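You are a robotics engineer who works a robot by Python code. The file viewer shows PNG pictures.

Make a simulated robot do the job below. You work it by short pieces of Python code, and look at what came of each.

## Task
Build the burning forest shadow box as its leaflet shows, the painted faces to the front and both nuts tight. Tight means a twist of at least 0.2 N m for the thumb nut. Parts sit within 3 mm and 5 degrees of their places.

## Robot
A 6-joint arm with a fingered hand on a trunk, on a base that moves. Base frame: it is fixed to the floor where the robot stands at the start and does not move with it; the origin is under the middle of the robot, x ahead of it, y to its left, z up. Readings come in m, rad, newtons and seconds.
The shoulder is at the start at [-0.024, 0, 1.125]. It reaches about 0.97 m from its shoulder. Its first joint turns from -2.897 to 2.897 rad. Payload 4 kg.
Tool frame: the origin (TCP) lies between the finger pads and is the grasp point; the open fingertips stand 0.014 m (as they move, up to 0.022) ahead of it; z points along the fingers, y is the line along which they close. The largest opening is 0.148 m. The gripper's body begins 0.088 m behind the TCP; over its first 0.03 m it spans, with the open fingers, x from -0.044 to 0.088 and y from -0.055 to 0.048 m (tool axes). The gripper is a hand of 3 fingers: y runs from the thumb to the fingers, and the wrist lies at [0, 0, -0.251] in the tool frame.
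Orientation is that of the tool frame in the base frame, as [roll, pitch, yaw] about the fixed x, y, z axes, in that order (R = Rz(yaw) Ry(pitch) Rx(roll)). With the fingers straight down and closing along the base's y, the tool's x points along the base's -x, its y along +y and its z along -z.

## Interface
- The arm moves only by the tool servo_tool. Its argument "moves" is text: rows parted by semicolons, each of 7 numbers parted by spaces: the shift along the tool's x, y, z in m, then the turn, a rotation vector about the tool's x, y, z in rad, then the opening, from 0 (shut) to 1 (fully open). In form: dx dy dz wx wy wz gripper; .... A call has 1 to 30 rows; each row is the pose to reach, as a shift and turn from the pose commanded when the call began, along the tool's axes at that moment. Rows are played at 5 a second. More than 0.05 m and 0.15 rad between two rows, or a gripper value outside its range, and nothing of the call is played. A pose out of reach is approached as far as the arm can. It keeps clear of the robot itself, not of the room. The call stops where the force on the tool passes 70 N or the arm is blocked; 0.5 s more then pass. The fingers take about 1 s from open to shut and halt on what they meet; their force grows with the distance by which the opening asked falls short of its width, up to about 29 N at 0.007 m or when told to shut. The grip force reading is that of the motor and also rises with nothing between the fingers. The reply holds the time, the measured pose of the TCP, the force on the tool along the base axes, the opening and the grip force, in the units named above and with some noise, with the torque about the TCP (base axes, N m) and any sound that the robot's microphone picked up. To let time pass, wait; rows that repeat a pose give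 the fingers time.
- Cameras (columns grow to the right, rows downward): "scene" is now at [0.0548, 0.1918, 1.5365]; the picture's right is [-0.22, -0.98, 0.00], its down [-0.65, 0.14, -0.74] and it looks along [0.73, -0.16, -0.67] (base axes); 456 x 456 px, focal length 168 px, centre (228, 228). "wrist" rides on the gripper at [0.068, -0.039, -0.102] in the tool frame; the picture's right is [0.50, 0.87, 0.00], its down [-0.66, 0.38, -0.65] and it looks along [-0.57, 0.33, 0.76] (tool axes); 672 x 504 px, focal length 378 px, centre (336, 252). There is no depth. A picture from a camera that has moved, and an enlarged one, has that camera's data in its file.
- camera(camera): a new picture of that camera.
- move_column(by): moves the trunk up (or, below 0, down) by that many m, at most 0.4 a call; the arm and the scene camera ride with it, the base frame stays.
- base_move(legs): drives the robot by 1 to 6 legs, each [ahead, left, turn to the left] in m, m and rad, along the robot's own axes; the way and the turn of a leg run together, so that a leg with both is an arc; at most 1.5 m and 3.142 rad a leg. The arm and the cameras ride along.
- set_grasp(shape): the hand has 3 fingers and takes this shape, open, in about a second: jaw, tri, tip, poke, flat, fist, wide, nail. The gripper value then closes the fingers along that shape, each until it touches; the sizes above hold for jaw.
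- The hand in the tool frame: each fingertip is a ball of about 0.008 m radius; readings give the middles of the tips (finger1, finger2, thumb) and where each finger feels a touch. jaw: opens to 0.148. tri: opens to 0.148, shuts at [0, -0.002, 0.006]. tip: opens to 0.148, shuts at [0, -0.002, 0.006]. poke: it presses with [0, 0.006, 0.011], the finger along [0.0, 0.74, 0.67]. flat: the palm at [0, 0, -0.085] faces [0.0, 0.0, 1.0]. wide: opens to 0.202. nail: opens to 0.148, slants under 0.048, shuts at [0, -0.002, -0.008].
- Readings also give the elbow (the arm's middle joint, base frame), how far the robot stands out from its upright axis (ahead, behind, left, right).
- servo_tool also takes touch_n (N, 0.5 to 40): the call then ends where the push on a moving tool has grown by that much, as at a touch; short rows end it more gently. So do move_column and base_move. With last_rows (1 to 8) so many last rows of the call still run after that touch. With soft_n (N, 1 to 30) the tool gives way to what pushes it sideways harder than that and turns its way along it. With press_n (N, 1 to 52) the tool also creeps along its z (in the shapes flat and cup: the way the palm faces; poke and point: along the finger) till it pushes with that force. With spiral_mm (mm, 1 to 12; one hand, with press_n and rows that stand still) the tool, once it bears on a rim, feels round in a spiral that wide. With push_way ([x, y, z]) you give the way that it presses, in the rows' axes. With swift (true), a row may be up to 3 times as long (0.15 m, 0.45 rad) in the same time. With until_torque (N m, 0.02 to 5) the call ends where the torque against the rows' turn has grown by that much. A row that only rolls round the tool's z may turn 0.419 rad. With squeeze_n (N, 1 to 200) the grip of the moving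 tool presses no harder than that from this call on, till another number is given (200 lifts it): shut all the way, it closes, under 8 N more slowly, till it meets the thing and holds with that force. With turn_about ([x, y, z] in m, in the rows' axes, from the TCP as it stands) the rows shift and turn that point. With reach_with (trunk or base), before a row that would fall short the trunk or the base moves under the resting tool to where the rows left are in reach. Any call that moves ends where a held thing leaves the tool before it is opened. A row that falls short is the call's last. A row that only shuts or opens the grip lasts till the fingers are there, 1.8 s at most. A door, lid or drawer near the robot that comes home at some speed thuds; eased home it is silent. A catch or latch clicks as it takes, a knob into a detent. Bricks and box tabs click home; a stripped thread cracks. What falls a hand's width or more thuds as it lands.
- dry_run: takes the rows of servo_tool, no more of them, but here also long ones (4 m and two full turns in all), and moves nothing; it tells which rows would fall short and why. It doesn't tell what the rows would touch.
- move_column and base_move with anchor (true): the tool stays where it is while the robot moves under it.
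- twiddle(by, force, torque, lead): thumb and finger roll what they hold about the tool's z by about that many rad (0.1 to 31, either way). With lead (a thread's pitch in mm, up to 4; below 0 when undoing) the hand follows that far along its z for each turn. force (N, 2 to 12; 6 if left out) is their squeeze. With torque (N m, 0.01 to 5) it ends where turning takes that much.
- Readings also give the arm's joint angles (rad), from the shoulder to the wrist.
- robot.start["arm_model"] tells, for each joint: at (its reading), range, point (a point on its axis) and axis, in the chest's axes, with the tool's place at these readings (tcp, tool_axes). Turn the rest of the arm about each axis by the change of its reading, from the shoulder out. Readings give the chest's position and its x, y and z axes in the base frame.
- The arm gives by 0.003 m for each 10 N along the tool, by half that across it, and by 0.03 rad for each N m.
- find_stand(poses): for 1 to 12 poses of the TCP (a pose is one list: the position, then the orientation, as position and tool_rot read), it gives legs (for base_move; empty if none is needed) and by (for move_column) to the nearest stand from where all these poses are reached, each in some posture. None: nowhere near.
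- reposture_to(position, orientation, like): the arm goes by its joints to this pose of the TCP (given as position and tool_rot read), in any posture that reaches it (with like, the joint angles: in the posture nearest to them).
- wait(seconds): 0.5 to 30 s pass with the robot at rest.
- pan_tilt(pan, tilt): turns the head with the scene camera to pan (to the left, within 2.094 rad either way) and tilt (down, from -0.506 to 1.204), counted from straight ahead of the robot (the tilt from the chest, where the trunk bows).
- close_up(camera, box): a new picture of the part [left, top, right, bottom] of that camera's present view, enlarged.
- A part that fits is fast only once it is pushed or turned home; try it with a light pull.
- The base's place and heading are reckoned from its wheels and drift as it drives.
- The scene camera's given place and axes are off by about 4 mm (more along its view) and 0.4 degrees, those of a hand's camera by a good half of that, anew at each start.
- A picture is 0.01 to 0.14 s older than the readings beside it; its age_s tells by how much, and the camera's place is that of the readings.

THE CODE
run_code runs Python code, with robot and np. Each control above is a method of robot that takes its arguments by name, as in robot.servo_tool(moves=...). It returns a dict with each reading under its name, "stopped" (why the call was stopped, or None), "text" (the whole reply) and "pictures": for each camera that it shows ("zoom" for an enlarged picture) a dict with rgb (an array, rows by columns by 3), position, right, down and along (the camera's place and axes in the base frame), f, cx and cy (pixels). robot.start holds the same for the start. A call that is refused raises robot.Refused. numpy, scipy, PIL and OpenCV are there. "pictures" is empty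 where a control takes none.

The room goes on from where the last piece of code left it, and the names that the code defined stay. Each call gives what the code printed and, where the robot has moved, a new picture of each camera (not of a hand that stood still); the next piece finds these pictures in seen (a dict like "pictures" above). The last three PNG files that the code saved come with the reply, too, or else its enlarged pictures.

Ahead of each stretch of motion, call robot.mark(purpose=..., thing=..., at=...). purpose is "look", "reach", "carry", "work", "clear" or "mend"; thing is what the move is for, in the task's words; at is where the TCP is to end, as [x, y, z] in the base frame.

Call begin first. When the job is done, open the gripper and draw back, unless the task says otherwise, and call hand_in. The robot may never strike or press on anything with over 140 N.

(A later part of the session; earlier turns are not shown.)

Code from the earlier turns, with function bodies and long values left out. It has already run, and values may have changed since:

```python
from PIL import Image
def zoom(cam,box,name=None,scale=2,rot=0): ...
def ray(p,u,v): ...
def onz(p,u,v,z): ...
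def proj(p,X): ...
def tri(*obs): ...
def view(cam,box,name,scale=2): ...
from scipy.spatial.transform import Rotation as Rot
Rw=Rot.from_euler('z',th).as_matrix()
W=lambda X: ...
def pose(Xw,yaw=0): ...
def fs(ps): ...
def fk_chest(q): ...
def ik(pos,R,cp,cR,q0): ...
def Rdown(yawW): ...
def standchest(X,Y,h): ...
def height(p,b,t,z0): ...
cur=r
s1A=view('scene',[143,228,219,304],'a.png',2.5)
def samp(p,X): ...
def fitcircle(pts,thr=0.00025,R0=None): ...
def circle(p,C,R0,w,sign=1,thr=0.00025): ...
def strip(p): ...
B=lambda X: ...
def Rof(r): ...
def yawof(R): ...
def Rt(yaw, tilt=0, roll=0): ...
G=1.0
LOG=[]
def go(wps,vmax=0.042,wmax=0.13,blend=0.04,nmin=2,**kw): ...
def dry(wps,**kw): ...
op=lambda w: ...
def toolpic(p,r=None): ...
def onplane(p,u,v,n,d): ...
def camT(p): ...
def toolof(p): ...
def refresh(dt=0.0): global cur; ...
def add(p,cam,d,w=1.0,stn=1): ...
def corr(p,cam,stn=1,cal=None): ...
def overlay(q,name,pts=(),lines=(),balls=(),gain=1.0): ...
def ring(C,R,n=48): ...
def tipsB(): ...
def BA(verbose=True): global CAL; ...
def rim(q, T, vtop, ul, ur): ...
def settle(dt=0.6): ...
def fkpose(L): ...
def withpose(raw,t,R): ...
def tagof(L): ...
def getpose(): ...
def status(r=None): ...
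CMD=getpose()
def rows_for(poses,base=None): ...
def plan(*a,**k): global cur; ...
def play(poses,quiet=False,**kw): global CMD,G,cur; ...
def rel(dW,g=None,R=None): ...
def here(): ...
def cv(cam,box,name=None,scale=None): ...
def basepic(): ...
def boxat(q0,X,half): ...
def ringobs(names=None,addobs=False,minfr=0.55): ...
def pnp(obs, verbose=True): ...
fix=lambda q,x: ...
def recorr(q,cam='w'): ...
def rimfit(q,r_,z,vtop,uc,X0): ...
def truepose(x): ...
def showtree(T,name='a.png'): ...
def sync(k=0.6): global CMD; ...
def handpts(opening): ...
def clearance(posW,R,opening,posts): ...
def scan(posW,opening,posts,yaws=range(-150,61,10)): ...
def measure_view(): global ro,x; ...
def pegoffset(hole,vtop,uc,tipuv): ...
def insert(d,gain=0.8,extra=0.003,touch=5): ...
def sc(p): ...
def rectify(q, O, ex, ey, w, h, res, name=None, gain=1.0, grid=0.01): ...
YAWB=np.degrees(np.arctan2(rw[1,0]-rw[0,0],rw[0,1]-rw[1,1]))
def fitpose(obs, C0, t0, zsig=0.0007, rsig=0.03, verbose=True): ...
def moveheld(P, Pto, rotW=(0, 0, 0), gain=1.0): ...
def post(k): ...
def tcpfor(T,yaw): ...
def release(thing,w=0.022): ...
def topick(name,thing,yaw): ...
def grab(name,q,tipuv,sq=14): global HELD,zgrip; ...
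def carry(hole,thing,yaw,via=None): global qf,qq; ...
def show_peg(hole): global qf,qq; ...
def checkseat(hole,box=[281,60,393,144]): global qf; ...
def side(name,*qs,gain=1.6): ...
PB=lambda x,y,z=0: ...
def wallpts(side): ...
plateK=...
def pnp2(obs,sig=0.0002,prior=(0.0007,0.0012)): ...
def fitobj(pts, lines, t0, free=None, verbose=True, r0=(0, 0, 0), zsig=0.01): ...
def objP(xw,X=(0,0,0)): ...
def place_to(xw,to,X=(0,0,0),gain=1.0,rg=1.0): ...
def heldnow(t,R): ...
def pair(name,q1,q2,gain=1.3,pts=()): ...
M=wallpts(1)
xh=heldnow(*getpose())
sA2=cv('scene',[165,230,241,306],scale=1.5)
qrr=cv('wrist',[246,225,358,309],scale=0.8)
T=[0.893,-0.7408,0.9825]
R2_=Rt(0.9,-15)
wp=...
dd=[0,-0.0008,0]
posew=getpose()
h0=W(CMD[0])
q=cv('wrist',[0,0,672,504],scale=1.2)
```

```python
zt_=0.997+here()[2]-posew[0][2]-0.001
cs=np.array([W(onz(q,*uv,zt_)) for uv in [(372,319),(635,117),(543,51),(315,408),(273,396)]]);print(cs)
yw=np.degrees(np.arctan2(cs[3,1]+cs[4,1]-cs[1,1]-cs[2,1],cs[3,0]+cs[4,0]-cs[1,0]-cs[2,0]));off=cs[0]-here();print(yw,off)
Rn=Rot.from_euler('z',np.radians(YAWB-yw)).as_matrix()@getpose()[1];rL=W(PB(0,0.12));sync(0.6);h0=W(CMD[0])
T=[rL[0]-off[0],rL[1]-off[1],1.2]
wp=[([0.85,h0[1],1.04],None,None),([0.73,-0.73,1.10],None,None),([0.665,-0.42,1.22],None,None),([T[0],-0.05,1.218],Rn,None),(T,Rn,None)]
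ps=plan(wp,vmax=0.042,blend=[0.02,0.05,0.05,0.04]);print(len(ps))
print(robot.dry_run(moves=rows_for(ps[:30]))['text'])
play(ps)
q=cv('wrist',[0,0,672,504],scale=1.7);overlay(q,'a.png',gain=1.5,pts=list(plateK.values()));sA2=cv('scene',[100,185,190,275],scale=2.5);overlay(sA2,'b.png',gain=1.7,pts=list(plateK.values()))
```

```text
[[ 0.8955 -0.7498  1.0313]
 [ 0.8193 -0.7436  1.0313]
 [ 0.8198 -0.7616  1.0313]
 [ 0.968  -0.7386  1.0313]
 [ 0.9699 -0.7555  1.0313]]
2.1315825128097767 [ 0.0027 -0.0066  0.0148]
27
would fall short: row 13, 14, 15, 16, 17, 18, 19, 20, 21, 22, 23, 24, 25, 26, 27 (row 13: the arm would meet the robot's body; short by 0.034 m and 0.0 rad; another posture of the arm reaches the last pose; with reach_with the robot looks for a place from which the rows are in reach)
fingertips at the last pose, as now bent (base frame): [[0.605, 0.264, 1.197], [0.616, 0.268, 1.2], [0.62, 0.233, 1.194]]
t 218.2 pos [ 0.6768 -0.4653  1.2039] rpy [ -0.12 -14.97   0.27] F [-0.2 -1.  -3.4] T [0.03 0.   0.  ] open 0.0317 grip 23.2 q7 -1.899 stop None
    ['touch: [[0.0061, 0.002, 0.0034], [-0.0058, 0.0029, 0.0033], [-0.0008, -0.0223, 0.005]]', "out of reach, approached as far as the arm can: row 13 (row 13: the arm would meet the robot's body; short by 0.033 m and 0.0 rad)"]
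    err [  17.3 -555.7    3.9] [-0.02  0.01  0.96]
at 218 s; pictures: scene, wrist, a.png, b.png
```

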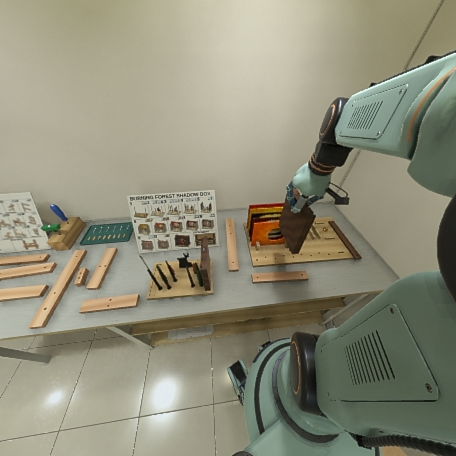

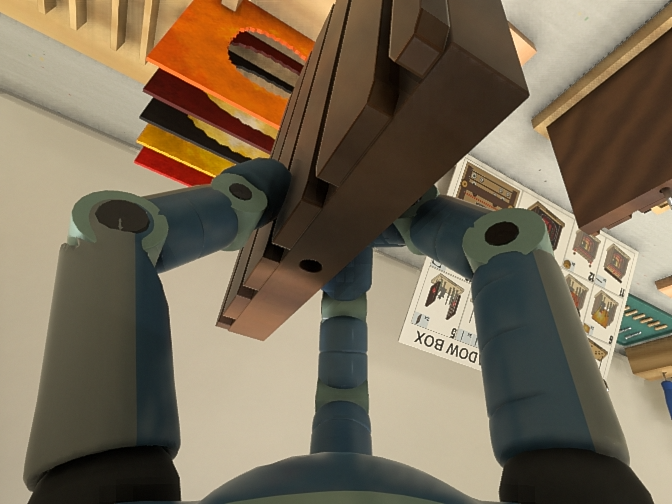

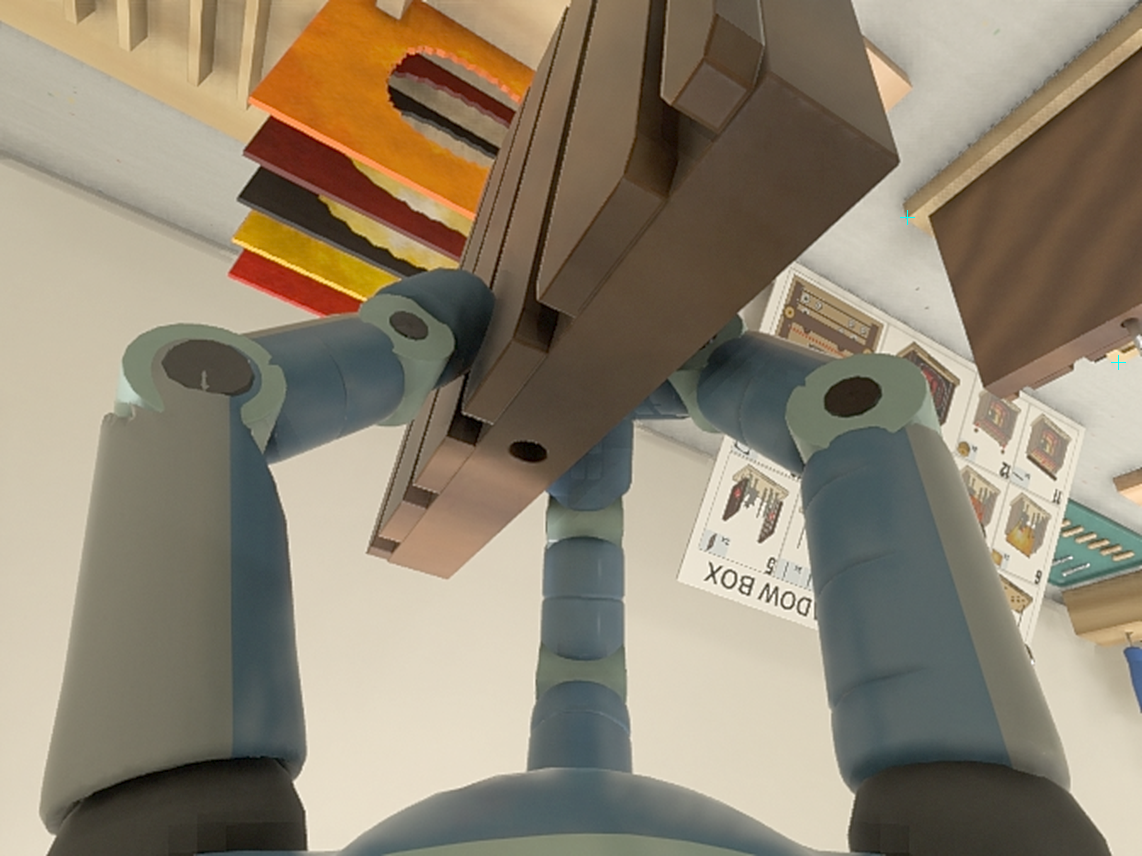

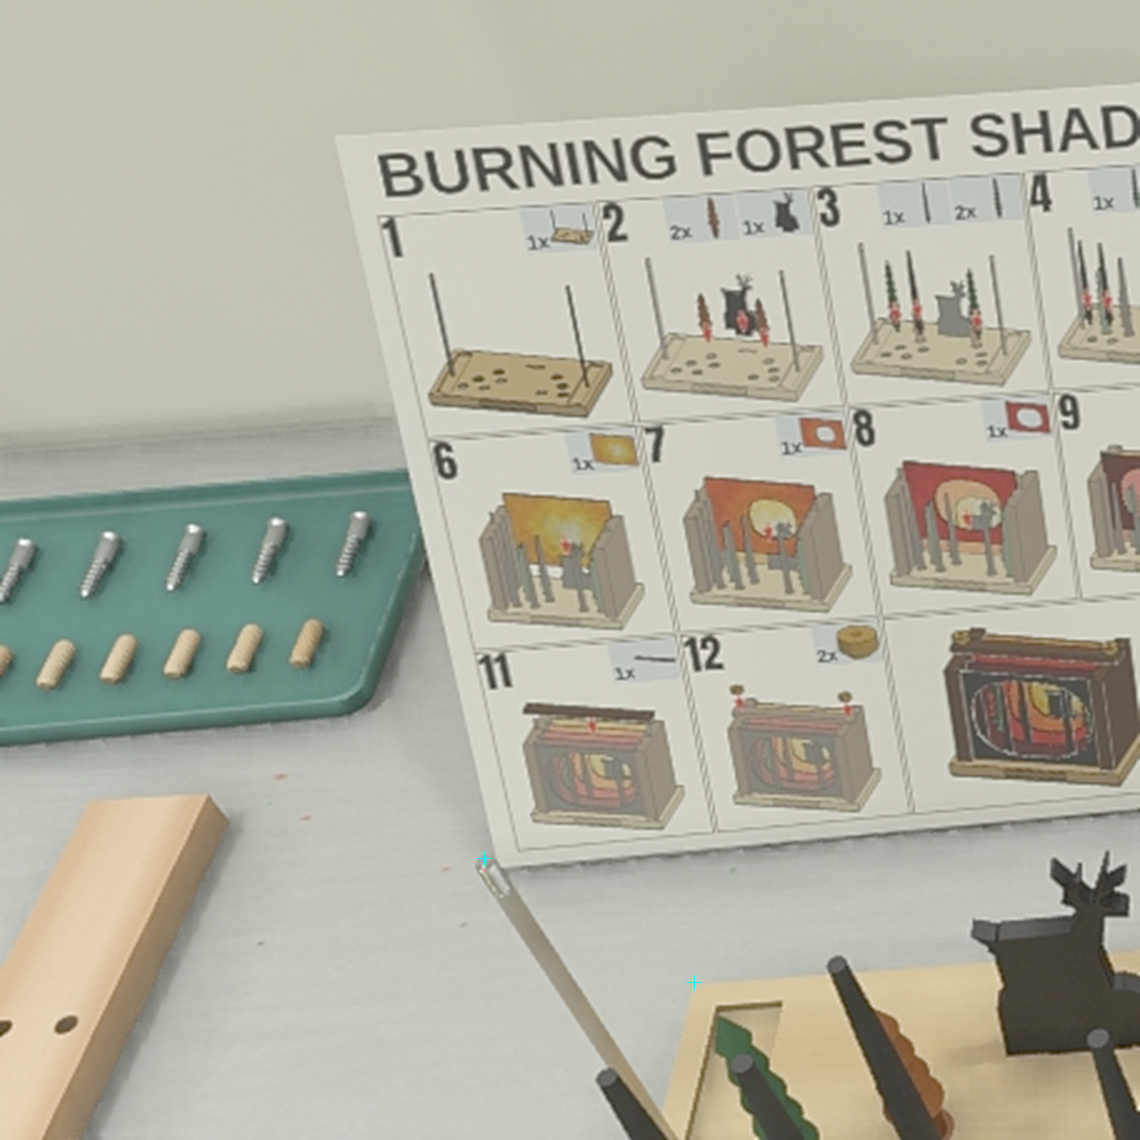

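```python
CMD=getpose()
_play=play
def play(poses,quiet=False,check=True,**kw):
    global CMD
    if check and len(poses)>6:
        st=max(1,int(np.ceil(len(poses)/30)));tx=robot.dry_run(moves=rows_for(poses[::-1][::st][::-1]))['text']
        if 'every row is in reach' not in tx: raise RuntimeError(tx)
    r=_play(poses,quiet,**kw)
    if 'out of reach' in r['text']: CMD=getpose();print('OUT OF REACH')
    return r
print(cur['chest position'],cur['chest axes'],LOG[0]['chest position'],cur['joint angles'],cur['elbow'])
for i in range(2): p=robot.camera(camera='scene')['pictures']['scene'];print(p['position'],p['along'],s1A['position'],s1A['along'])
s1c=sc(s1A);print(proj(s1c,plateK['rodR']),(915,302),proj(s1c,plateK['BL']),(179,521))
for Xm in (0.74,0.78):
    wp=[([Xm,-0.33,1.22],None,None),([Xm-0.02,-0.15,1.22],None,None),([T[0],T[1]-0.04,1.212],Rn,None),(T,Rn,None)]
    dry(wp,blend=[0.06,0.08,0.02])
```

```text
[0.3524, -0.3327, 1.1305] [[0.7878, 0.6015, -0.1325], [-0.6068, 0.7948, 0.0003], [0.1055, 0.0802, 0.9912]] [0.3518, -0.3326, 1.1305] [0.663, -0.227, 0.0, 1.963, 0.169, 1.052, -1.899] [0.3687, -0.2835, 1.5007]
[ 0.3252 -0.1354  1.5309] [ 0.6844  0.1253 -0.7183] [ 0.3245 -0.1352  1.5309] [ 0.6847  0.1252 -0.718 ]
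[ 0.3252 -0.1354  1.5309] [ 0.6844  0.1253 -0.7183] [ 0.3245 -0.1352  1.5309] [ 0.6847  0.1252 -0.718 ]
[915.0155 301.9106] (915, 302) [178.4487 519.2395] (179, 521)
16 rows: every row is in reach
fingertips at the last pose, as now bent (base frame): [[0.605, 0.264, 1.194], [0.619, 0.267, 1.198], [0.621, 0.234, 1.192]]
17 rows: every row is in reach
fingertips at the last pose, as now bent (base frame): [[0.605, 0.264, 1.194], [0.619, 0.267, 1.198], [0.621, 0.234, 1.192]]
at 218 s; pictures: scene, wrist
```

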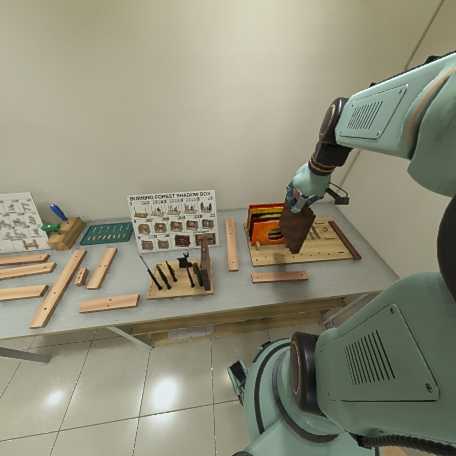

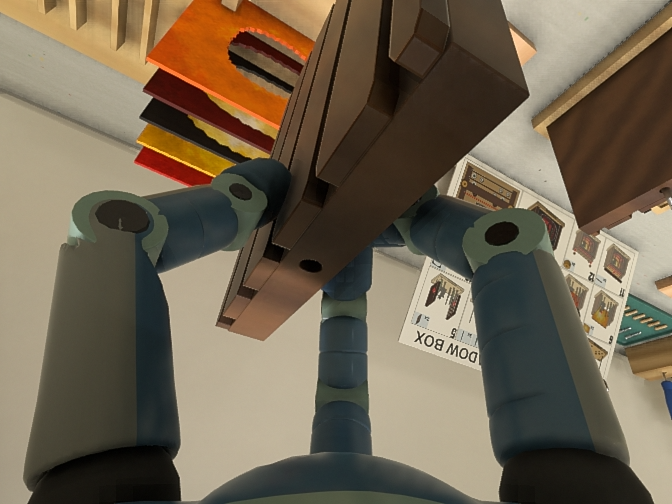

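```python
def cv(cam,box,name=None,scale=None):
    scale=scale or (1.7 if cam=='wrist' else 2.5)
    p=view(cam,box,name or 'tmp.bmp',scale)
    if cam=='wrist': p=withpose(p,*getpose())
    q=corr(p,cam[0]);q['raw']=strip(p);return q
wp=[([0.74,-0.33,1.22],None,None),([0.72,-0.15,1.22],None,None),([T[0],T[1]-0.04,1.212],Rn,None),(T,Rn,None)]
go(wp,blend=[0.06,0.08,0.02]);print(cur['chest position'])
q=cv('wrist',[0,0,672,504],scale=1.7);overlay(q,'a.png',gain=1.5,pts=list(plateK.values()));sA2=cv('scene',[90,190,180,280],scale=2.5);overlay(sA2,'b.png',gain=1.7,pts=list(plateK.values()))
print(sA2['raw']['position'],{k:proj(sA2,v).round(1) for k,v in plateK.items()})
```

```text
t 221.9 pos [0.6612 0.0905 1.1986] rpy [ -0.36 -15.    -0.93] F [-0.1  0.2 -3.6] T [ 0.05 -0.02 -0.04] open 0.0313 grip 22.7 q7 -0.48 stop None
    ['touch: [[0.0067, 0.0012, 0.0037], [-0.0069, 0.0022, 0.003], [0.0003, -0.0222, 0.0042]]']
    err [ 1.7  0.1 -1.4] [-0.26 -0.02 -0.25]
[0.352, -0.3324, 1.1305]
[ 0.3246 -0.135   1.5309] {'BR': array([1548.,  865.]), 'BL': array([822.2, 919.8]), 'FL': array([ 711.2, 1374.8]), 'FR': array([1561.1, 1299.7]), 'rodL': array([612. , 795.8]), 'rodR': array([1444.4,  736.4])}
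at 222 s; pictures: scene, wrist, a.png, b.png
```

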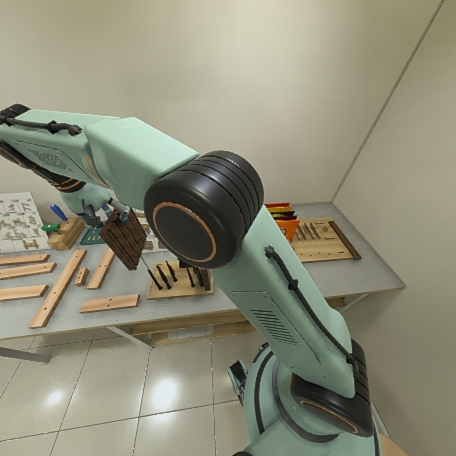

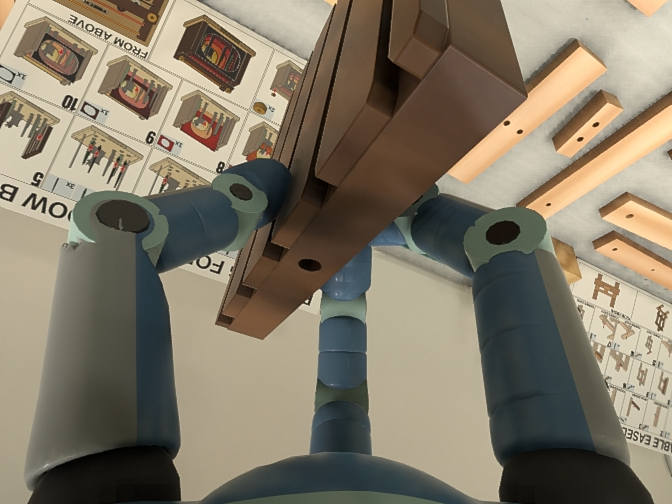

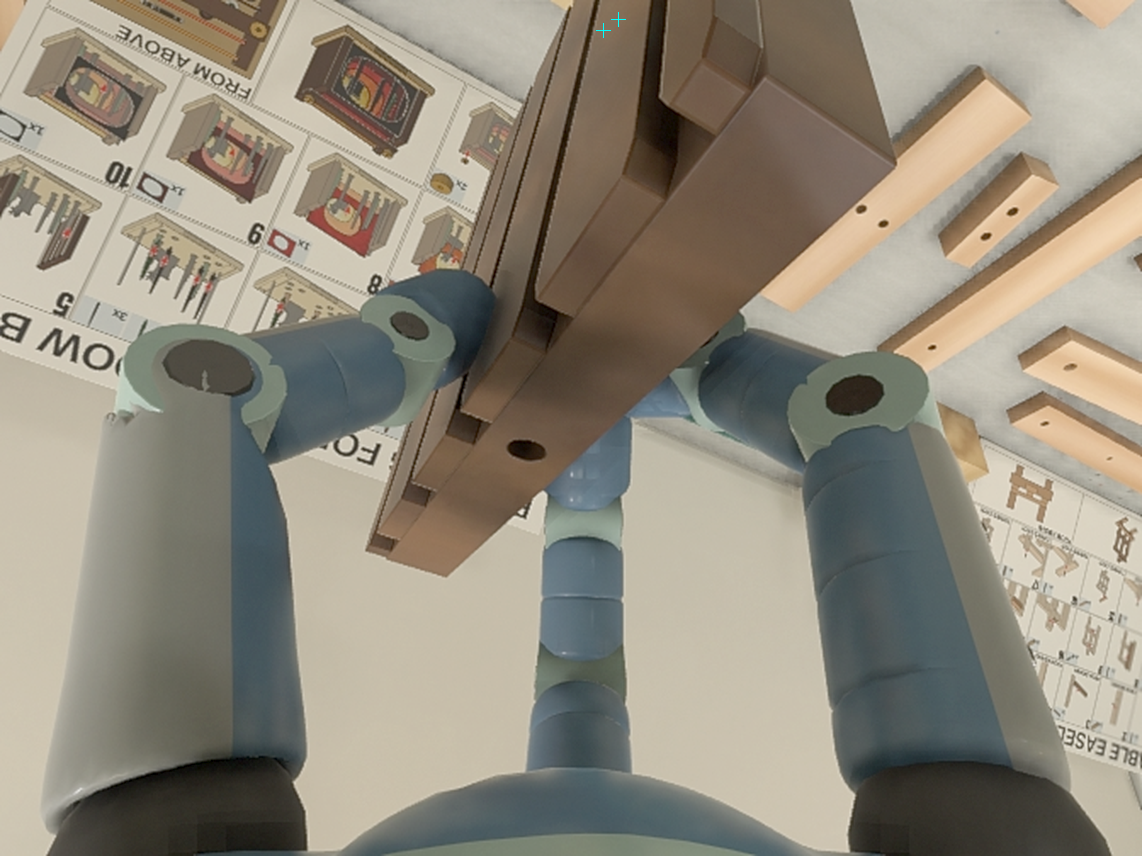

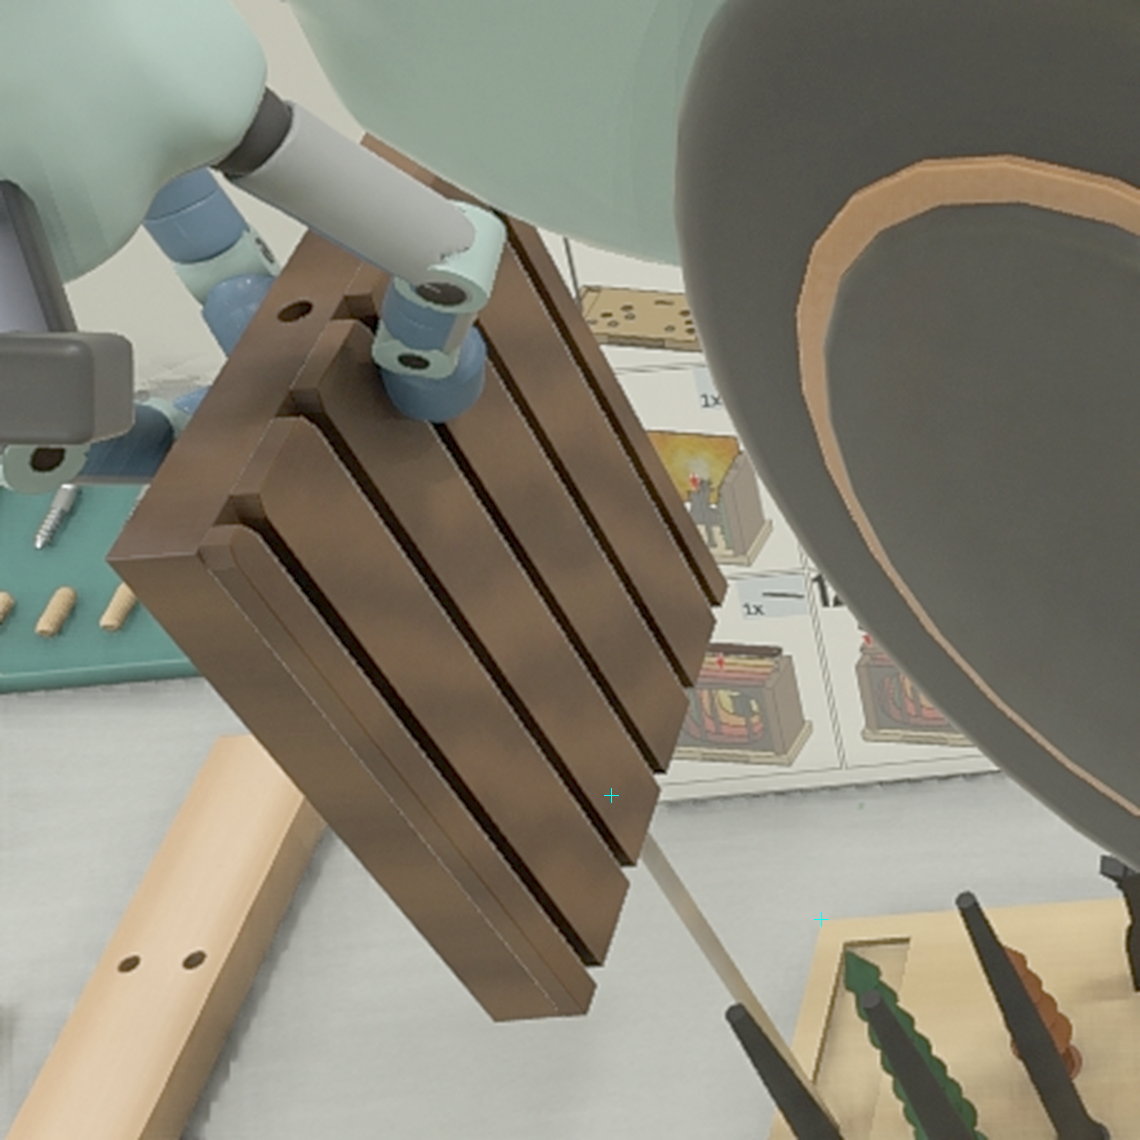

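```python
M=wallpts(-1);s_=dict(sA2);s_['cx']+=0.5;s_['cy']+=3
qz_=cv('wrist',[270,0,382,84],scale=1);overlay(qz_,'a.png',gain=1.5)
for WL,WH in [(0.0755,0.18),(0.075,0.179),(0.075,0.18)]:
    M=wallpts(-1)
    pts=[(M[k],s_,uv) for k,uv in dict(hole=(294,311),tFo=(107,560),tFi=(199,552),bFo=(495,1021),bFi=(562,1016),bFr=(586,1015),bBr=(727,588),tBo=(366,133)).items()]+[(M[k],q,uv) for k,uv in dict(hole=(526,450),tFo=(897,164),tFi=(766,76),tBo=(447,577),tBi=(389,559),bBr=(531,88)).items()]
    lines=[(M['bFo'],M['tFo'],q,(850,0))]
    xw=fitobj(pts,lines,np.array([0,0.12,0.21]))
o,d_=ray(s_,648,842);a_,b_=PB(0,0.12,0),PB(0,0.12,0.2);n=np.cross(d_,b_-a_);print('rod line miss mm',(a_-o)@n/np.linalg.norm(n)*1000)
```

```text
pose mm [ -1.46 117.96 207.89] deg [-0.74  0.77  0.25] +- [0.23 0.21 0.17] [0.06 0.05 0.08] 
res mm [  0.45   0.17  -0.07  -0.19   0.05   0.02  -0.49   0.75   0.45   0.43   0.31   0.14  -0.33   0.11   1.98  -3.67   0.63   0.12   0.22   0.24  -0.24  -0.03
   0.86   0.15  -0.14  -0.03 -15.09  34.42  -0.3 ]
pose mm [ -2.65 117.15 209.42] deg [-0.89  0.88  0.3 ] +- [0.25 0.23 0.18] [0.07 0.06 0.09] 
res mm [  0.24   0.33  -0.16  -0.37  -0.03  -0.21  -0.52   0.46   0.46   0.1    0.33  -0.2   -0.46   0.39   1.63  -3.14   0.57   0.03   0.33   0.12  -0.29  -0.22
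   0.93  -0.02  -0.2   -0.19 -15.31  33.25  -0.44]
pose mm [ -1.81 117.81 208.2 ] deg [-0.73  0.69  0.19] +- [0.24 0.22 0.17] [0.07 0.06 0.09] 
res mm [  0.27   0.33  -0.11  -0.26   0.01  -0.04  -0.46   0.5    0.48   0.2    0.34  -0.07  -0.45   0.47   1.67  -3.37   0.65   0.03   0.25   0.22  -0.24  -0.1
   0.84   0.14  -0.25  -0.08 -15.01  33.74  -0.29]
rod line miss mm -1.5841642105056826
at 222 s; pictures: a.png
```

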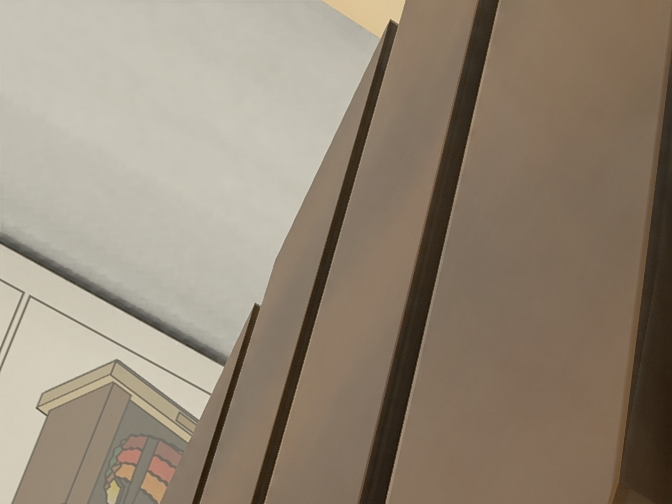

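```python
sB2=cv('scene',[118,232,194,308],scale=2.5)
rodline=lambda s:[PB(0,0.12*s,z) for z in(-0.005,0.2008)]
overlay(sB2,'b.png',gain=1.5,lines=[rodline(1)],pts=[plateK['BL'],plateK['FL'],PB(-0.0767,0.1295),PB(0.0767,0.1295)]+[objP(xw,M[k]) for k in('bFo','bFr','bBr')])
print(proj(sB2,plateK['FL']),proj(sB2,PB(-0.0767,0.1295)),proj(sB2,plateK['BL']),proj(sB2,PB(0.0767,0.1295)))
```

```text
[422.2228 998.1679] [468.1522 957.9499] [553.5994 459.3173] [578.9242 484.35  ]
at 222 s; pictures: b.png
```

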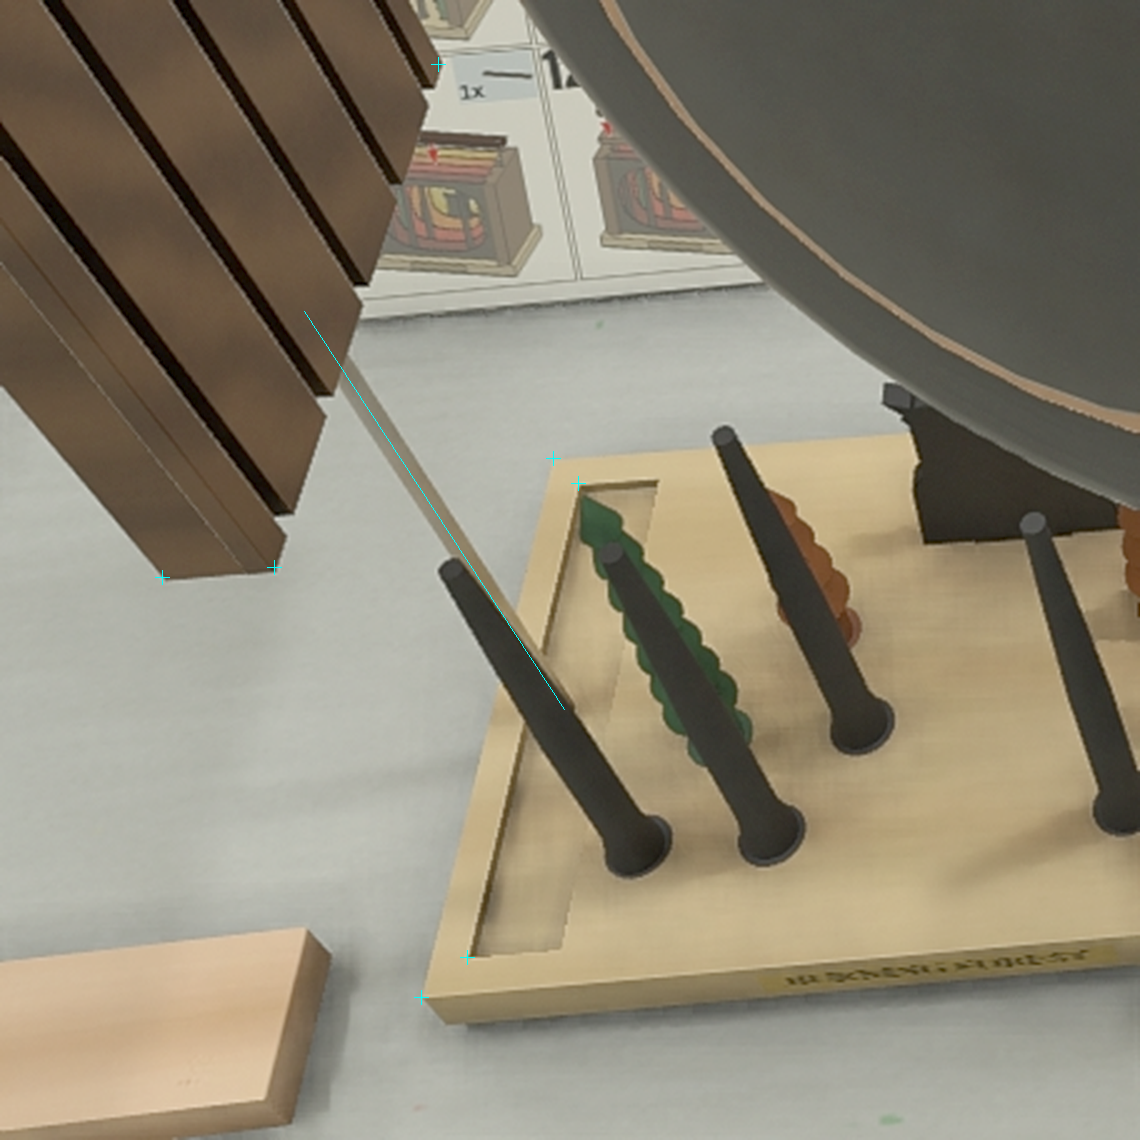

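```python
for WL,WH in [(0.0755,0.18),(0.075,0.179),(0.075,0.18)]:
    M=wallpts(-1);rb=lambda x_:[x_,-0.015,0]
    pts=[(M[k],sA2,uv) for k,uv in dict(hole=(294,311),tFo=(107,560),tFi=(199,552)).items()]+[(M[k],sB2,uv) for k,uv in dict(bFo=(164,579),bFi=(247,574),bFr=(276,572),bBr=(441,66)).items()]
    pts+=[(rb(x_),sB2,uv) for x_,uv in [(-0.0665,(286,537)),(-0.0615,(293,513)),(-0.0345,(326,416)),(-0.0295,(333,395)),(-0.0025,(363,306)),(0.0025,(371,285)),(0.0295,(397,203)),(0.0345,(402,183)),(0.0615,(429,105))]]
    pts+=[(M[k],q,uv) for k,uv in dict(hole=(526,450),tFo=(897,164),tFi=(766,76),tBo=(447,577),tBi=(389,559)).items()]+[(rb(0.0025),qz_,(390,20)),(rb(0.0345),qz_,(256,303))]
    xw=fitobj(pts,[(M['bFo'],M['tFo'],q,(850,0))],np.array([0,0.12,0.21]))
```

```text
pose mm [ -1.23 117.71 207.48] deg [-0.79  0.68  0.  ] +- [0.18 0.12 0.19] [0.04 0.05 0.06] 
res mm [ 0.65 -0.19 -0.1  -0.44 -0.04 -0.19  0.07  0.04  0.16 -0.42 -0.12 -0.5   0.22 -0.7   0.25 -0.62  0.1   0.43  0.12 -0.4  -0.14  0.32  0.01 -0.71 -0.6   0.35
  0.   -0.82  0.03  0.31 -0.09 -0.4   0.6  -0.27  0.28  0.06 -0.04 -0.21  0.51 -0.26 -0.47 -0.45  1.11 -0.49  1.03 -0.47 -0.33]
pose mm [ -2.29 116.96 208.86] deg [-0.95  0.8   0.04] +- [0.23 0.15 0.23] [0.04 0.05 0.06] 
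res mm [ 0.47 -0.01 -0.14 -0.62 -0.08 -0.41  0.09 -0.28  0.2  -0.78 -0.07 -0.88  0.13 -0.41  0.17 -0.56  0.03  0.47  0.07 -0.4  -0.18  0.31 -0.01 -0.74 -0.62  0.31
  0.   -0.88  0.03  0.25 -0.07 -0.48  0.6  -0.38  0.32  0.01 -0.12 -0.31  0.65 -0.51 -0.45 -0.68  0.74 -1.34  0.59 -1.11 -0.38]
pose mm [ -1.49 117.55 207.78] deg [-0.78  0.59 -0.07] +- [0.2  0.13 0.2 ] [0.04 0.05 0.06] 
res mm [ 0.48 -0.05 -0.12 -0.52 -0.06 -0.24  0.15 -0.27  0.23 -0.71 -0.05 -0.78  0.13 -0.4   0.18 -0.46  0.04  0.57  0.07 -0.3  -0.18  0.41 -0.01 -0.66 -0.62  0.39
  0.01 -0.82  0.03  0.3  -0.06 -0.46  0.62 -0.34  0.29  0.07 -0.06 -0.25  0.48 -0.25 -0.59 -0.48  1.06 -0.73  0.91 -0.65 -0.27]
at 222 s; pictures: none, as the robot has not moved
```

```python
xw=np.array([-0.0014,0.1176,0.2076,*np.radians([-0.78,0.63,0])]);x=np.zeros(6)
t_h,R_h=truepose(x);xw0=xw.copy()
p1,R1_=place_to(xw,(0,0.12,0.2045),gain=0.9,rg=0.85)
go([(p1,R1_,None)],vmax=0.004,nmin=3)
xh=heldnow(*getpose());print((xh[:3]*1000).round(1),np.degrees(xh[3:]).round(2))
sB2=cv('scene',[118,232,194,308],scale=2.5);overlay(sB2,'t1.bmp',gain=1.5,pts=[PB(*(np.array(M[k])+[0,0.12,xh[2]])) for k in('bFo','bFr','bBr')])
Image.open('t1.bmp').crop((100,0,500,640)).resize((600,960),Image.LANCZOS).save('b.png')
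print([proj(sB2,objP(xh,M[k])).round(1) for k in('bFo','bFr','bBr')],[proj(sB2,PB(*(np.array(M[k])+[0,0.12,xh[2]]))).round(1) for k in('bFo','bFr','bBr')])
```

```text
t 222.7 pos [0.6605 0.091  1.1956] rpy [  0.73 -15.44  -1.25] F [ 0.1 -0.  -3.7] T [0.04 0.03 0.02] open 0.0313 grip 22.6 q7 -0.468 stop None
    ['touch: [[0.007, 0.0024, 0.0043], [-0.0074, 0.0018, 0.0025], [0.0005, -0.0229, 0.0051]]']
    err [ 1.1  0.2 -1.4] [ 0.13  0.05 -0.38]
[ -0.8 121.1 204.4] [ 0.26  0.16 -0.02]
[array([156.4, 584.8]), array([267.7, 576.4]), array([432.,  71.])] [array([163.4, 581.8]), array([274.3, 573.2]), array([436.6,  67.8])]
at 223 s; pictures: scene, wrist, b.png
```

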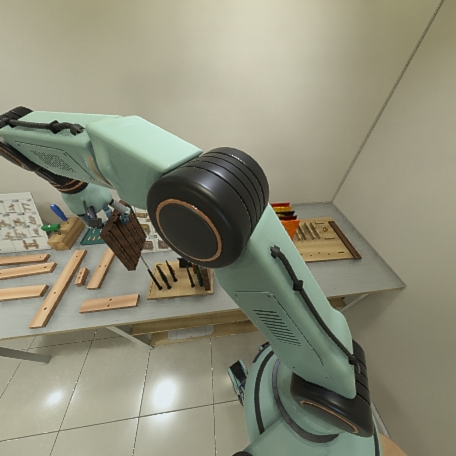

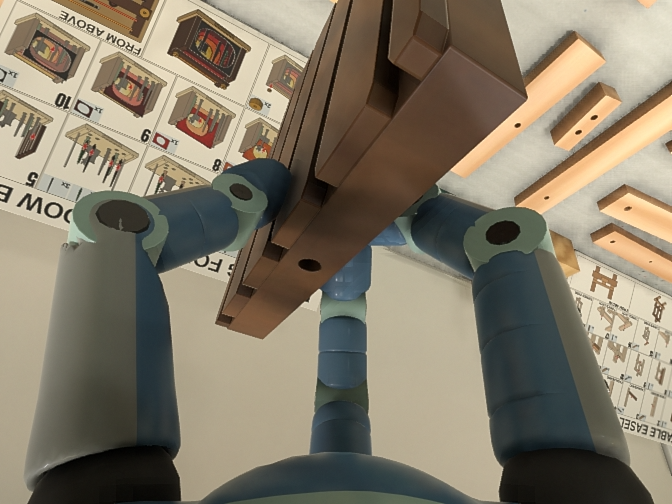

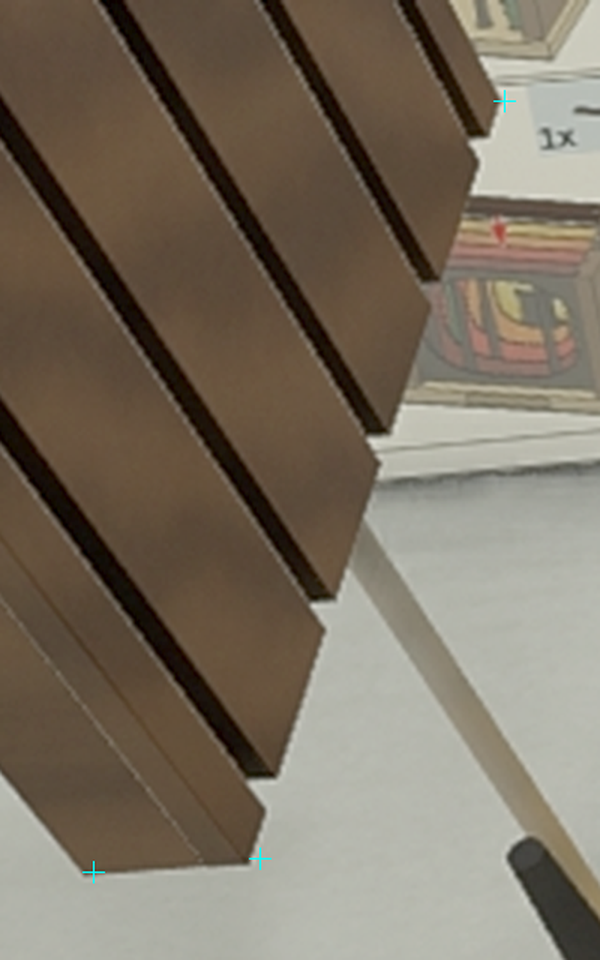

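```python
Rn=Rot.from_euler('z',np.radians(0.3)).as_matrix()@CMD[1];h0=W(CMD[0]);dd=np.array([0.0004,-0.0007,0])
go([(h0+dd+[0,0,-0.001],Rn,None),(h0+dd+[0,0,-0.03],Rn,None)],vmax=0.004,blend=0.0005,touch_n=5)
xh=heldnow(*getpose());print((xh[:3]*1000).round(1),np.degrees(xh[3:]).round(2))
```

```text
t 224.8 pos [0.6615 0.0908 1.176 ] rpy [  0.73 -15.45  -0.7 ] F [ 0.4 -0.3 -4.1] T [ 0.02 -0.01 -0.04] open 0.0315 grip 23.1 q7 -0.464 stop stopped in row 8: the force on the tool changed by as much as was asked; the commanded pose now lies on the row's line, as far along as the tool got
    ['touch: [[0.0073, 0.0023, 0.0038], [-0.0066, 0.0016, 0.0039], [0.0004, -0.0215, 0.0057]]', "stopped in row 8: the force on the tool changed by as much as was asked; the commanded pose now lies on the row's line, as far along as the tool got"]
    err [0. 0. 0.] [0. 0. 0.]
[  0.4 120.9 184.9] [0.25 0.15 0.52]
at 225 s; pictures: scene, wrist
```

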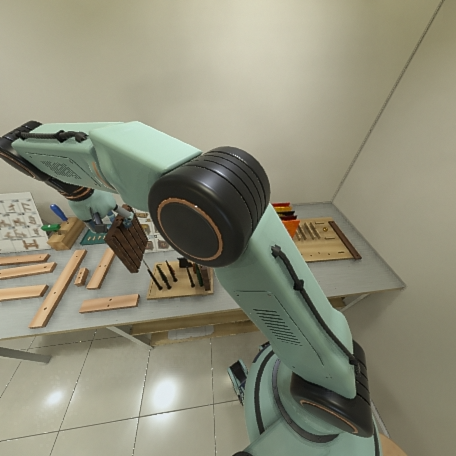

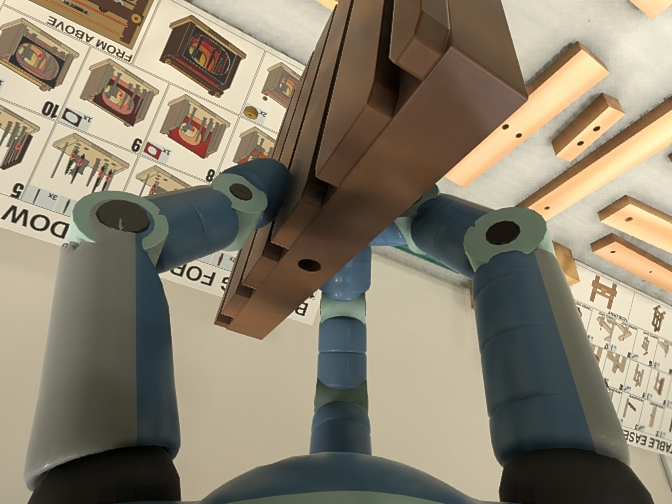

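```python
Rn=Rot.from_euler('z',np.radians(-0.15)).as_matrix()@CMD[1]
play([rel([-0.0002,-0.0008,0],R=Rn)]*2,press_n=8,spiral_mm=2)
xh=heldnow(*getpose());print((xh[:3]*1000).round(1),np.degrees(xh[3:]).round(2))
if xh[2]<0.15:
    h0=W(CMD[0]);Rn=Rot.from_euler('z',-0.5*xh[5]).as_matrix()@CMD[1]
    go([(h0+[-0.5*xh[0],0.5*(0.12-xh[1]),0.005-xh[2]],Rn,None)],vmax=0.02,touch_n=7)
    xh=heldnow(*getpose());print((xh[:3]*1000).round(1),np.degrees(xh[3:]).round(2))
sB2=cv('scene',[118,232,194,308],scale=2);overlay(sB2,'b.png',gain=1.5,pts=[PB(*(np.array(M[k])+[0,0.12,xh[2]])) for k in('bFo','bFr','bBr','tFo')])
```

```text
t 230.8 pos [0.6663 0.0911 1.1469] rpy [ -0.07 -14.85  -1.11] F [-1.6  0.  -3.1] T [ 0.05  0.02 -0.04] open 0.0315 grip 23.4 q7 -0.45 stop stopped in row 2: it sank and bears again, or is held from two sides; the commanded pose is now the measured one
    ['mean force: [-1.91, -0.4, -0.17]', 'touch: [[0.0076, 0.0024, 0.0041], [-0.0067, 0.0013, 0.0043], [-0.0001, -0.023, 0.0054]]', 'the tool went since the first touch: [-0.0009, 0.0001, -0.0063]', 'stopped in row 2: it sank and bears again, or is held from two sides; the commanded pose is now the measured one']
    err [0. 0. 0.] [0. 0. 0.]
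[  3.2 119.  155.9] [-0.5   0.77 -0.09]
at 231 s; pictures: scene, wrist, b.png
```

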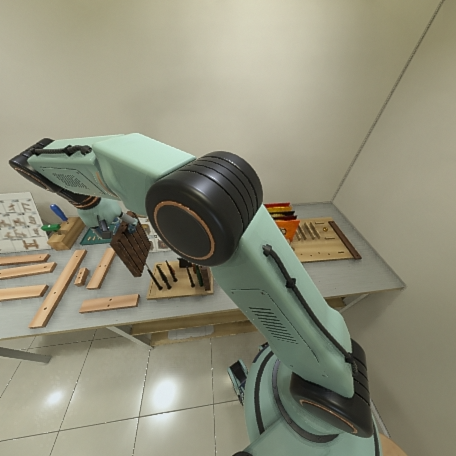

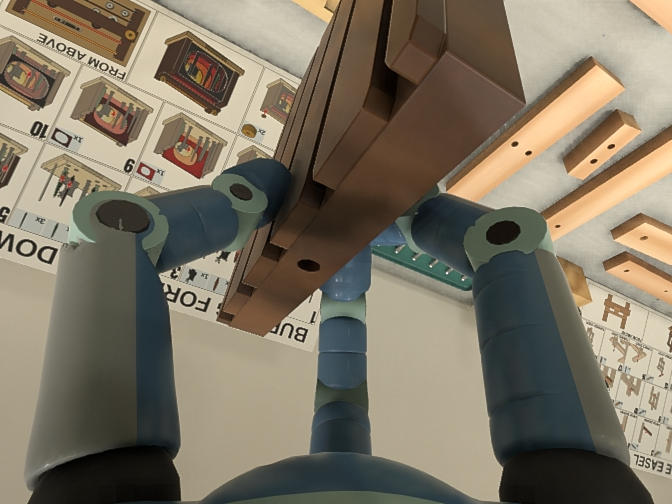

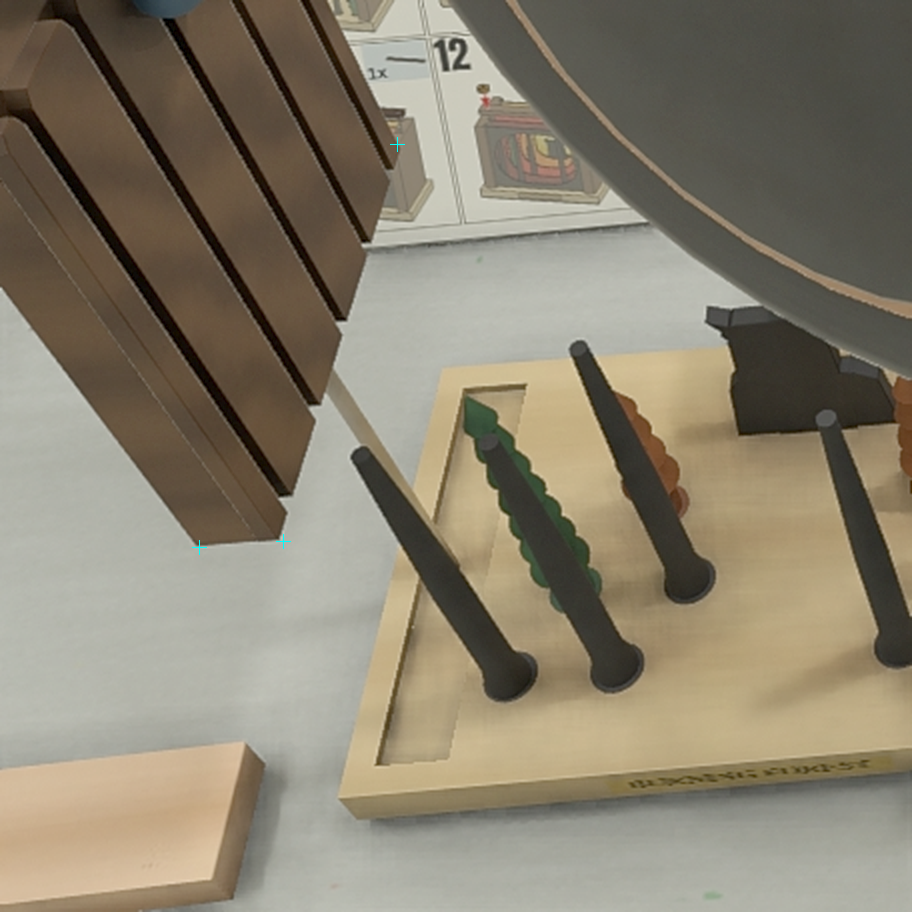

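```python
Rn=Rot.from_euler('xyz',np.radians([0.4,-15.3,-1.1])).as_matrix();Rn=Rw@Rn@np.diag([-1.,1,-1]);print(yawof(Rn))
h0=W(CMD[0])
go([([0.6618,0.0903,h0[2]-0.002],Rn,None),([0.6615,0.0903,h0[2]-0.151],Rn,None)],vmax=0.015,blend=0.002,touch_n=7)
xh=heldnow(*getpose());print((xh[:3]*1000).round(1),np.degrees(xh[3:]).round(2))
sB2=cv('scene',[118,232,194,308],scale=2.5);overlay(sB2,'b.png',gain=1.5,pts=[PB(*(np.array(M[k])+[0,0.12,xh[2]])) for k in('bFo','bFr','bBr','tFo')])
```

```text
[  0.4 -15.3  -1.1]
t 237.3 pos [0.6612 0.0911 0.9958] rpy [  0.5  -15.36  -1.31] F [-2.1  0.4 -3.8] T [-0.   -0.01  0.  ] open 0.0317 grip 22.3 q7 -0.309 stop None
    ['touch: [[0.0085, 0.0027, 0.0044], [-0.0078, 0.0015, 0.0039], [0.0003, -0.0214, 0.0058]]']
    err [-0.3  0.8 -0.2] [ 0.1  -0.06 -0.21]
[ -0.3 120.6   4.7] [ 0.04  0.24 -0.15]
at 237 s; pictures: scene, wrist, b.png
```

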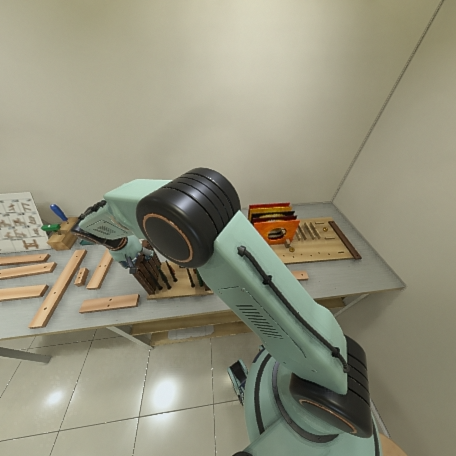

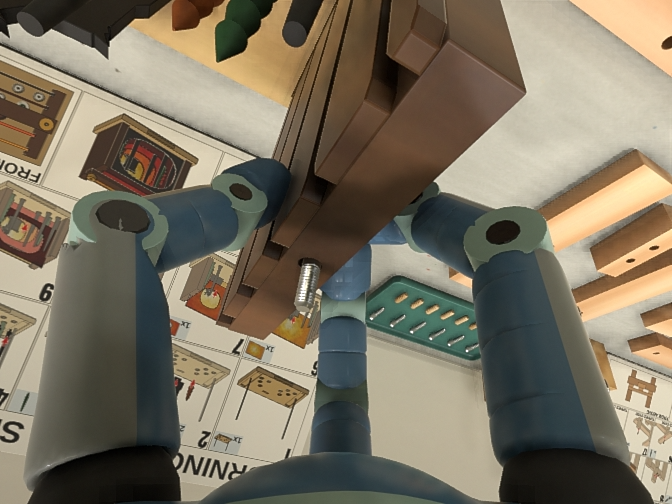

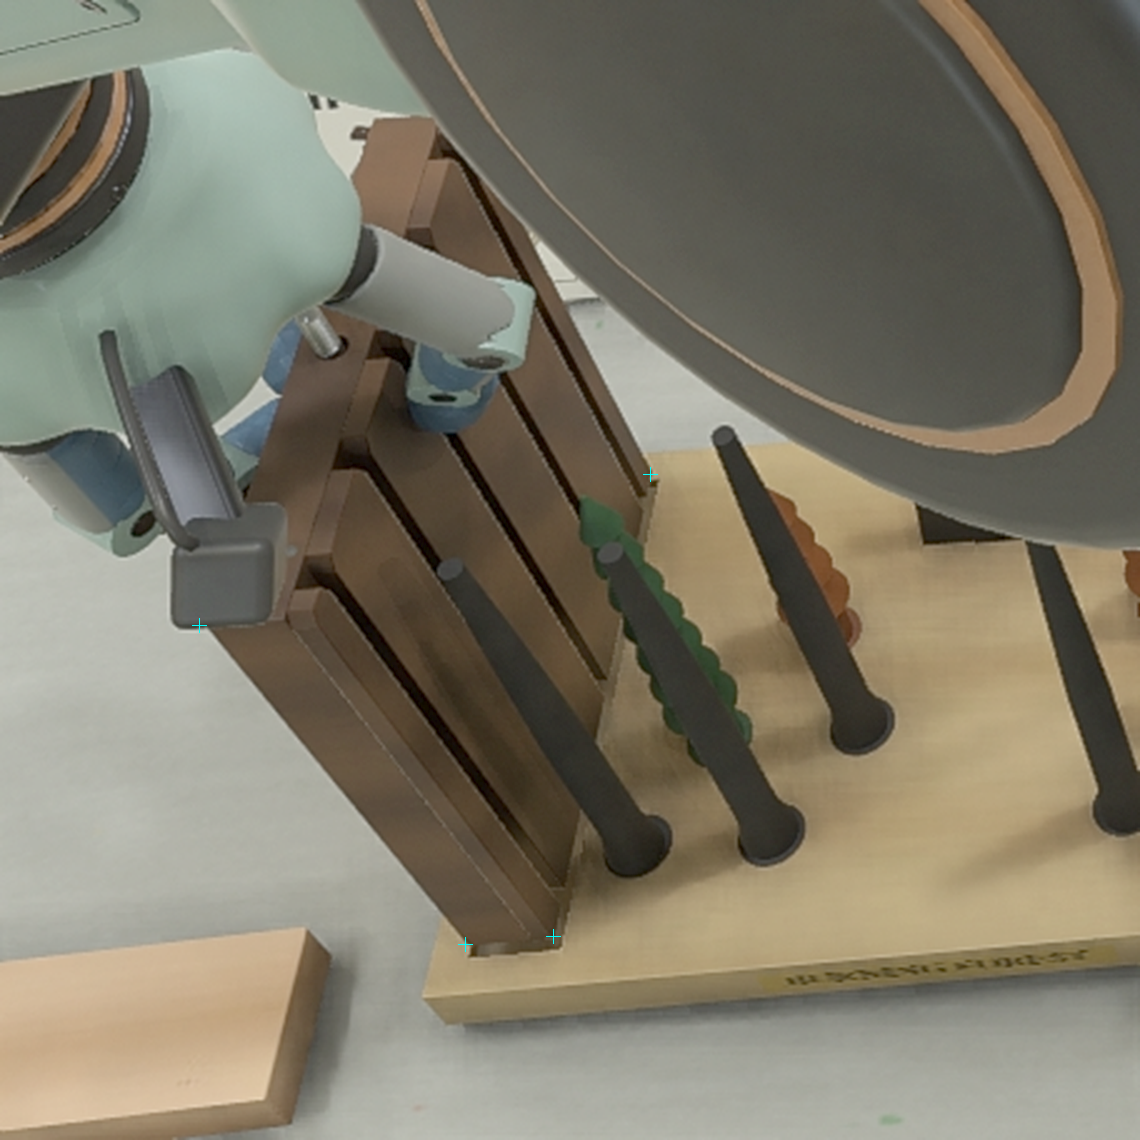

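```python
h0=W(CMD[0])
go([(h0+[0,-0.0003,-0.014],CMD[1],None)],vmax=0.003,touch_n=8)
xh=heldnow(*getpose());print((xh[:3]*1000).round(1),np.degrees(xh[3:]).round(2))
qrr=cv('wrist',[252,245,364,329],scale=0.8);overlay(qrr,'a.png',gain=1.5,pts=[plateK['rodL'],PB(0,0.12,0.174)])
sP=cv('scene',[240,190,316,266],scale=2.5);overlay(sP,'b.png',gain=1.2)
```

```text
t 239.4 pos [0.661  0.0912 0.9856] rpy [  0.51 -15.34  -1.27] F [-4.2 -0.5 -2.3] T [ 0.01  0.02 -0.06] open 0.0317 grip 23.1 q7 -0.302 stop stopped in row 7: the force on the tool changed by as much as was asked; the commanded pose now lies on the row's line, as far along as the tool got
    ['touch: [[0.008, 0.0021, 0.0038], [-0.0078, 0.0023, 0.0036], [-0.0003, -0.0216, 0.005]]', "stopped in row 7: the force on the tool changed by as much as was asked; the commanded pose now lies on the row's line, as far along as the tool got"]
    err [0. 0. 0.] [0. 0. 0.]
[ -0.6 120.8  -5.5] [ 0.05  0.27 -0.11]
at 239 s; pictures: scene, wrist, a.png, b.png
```

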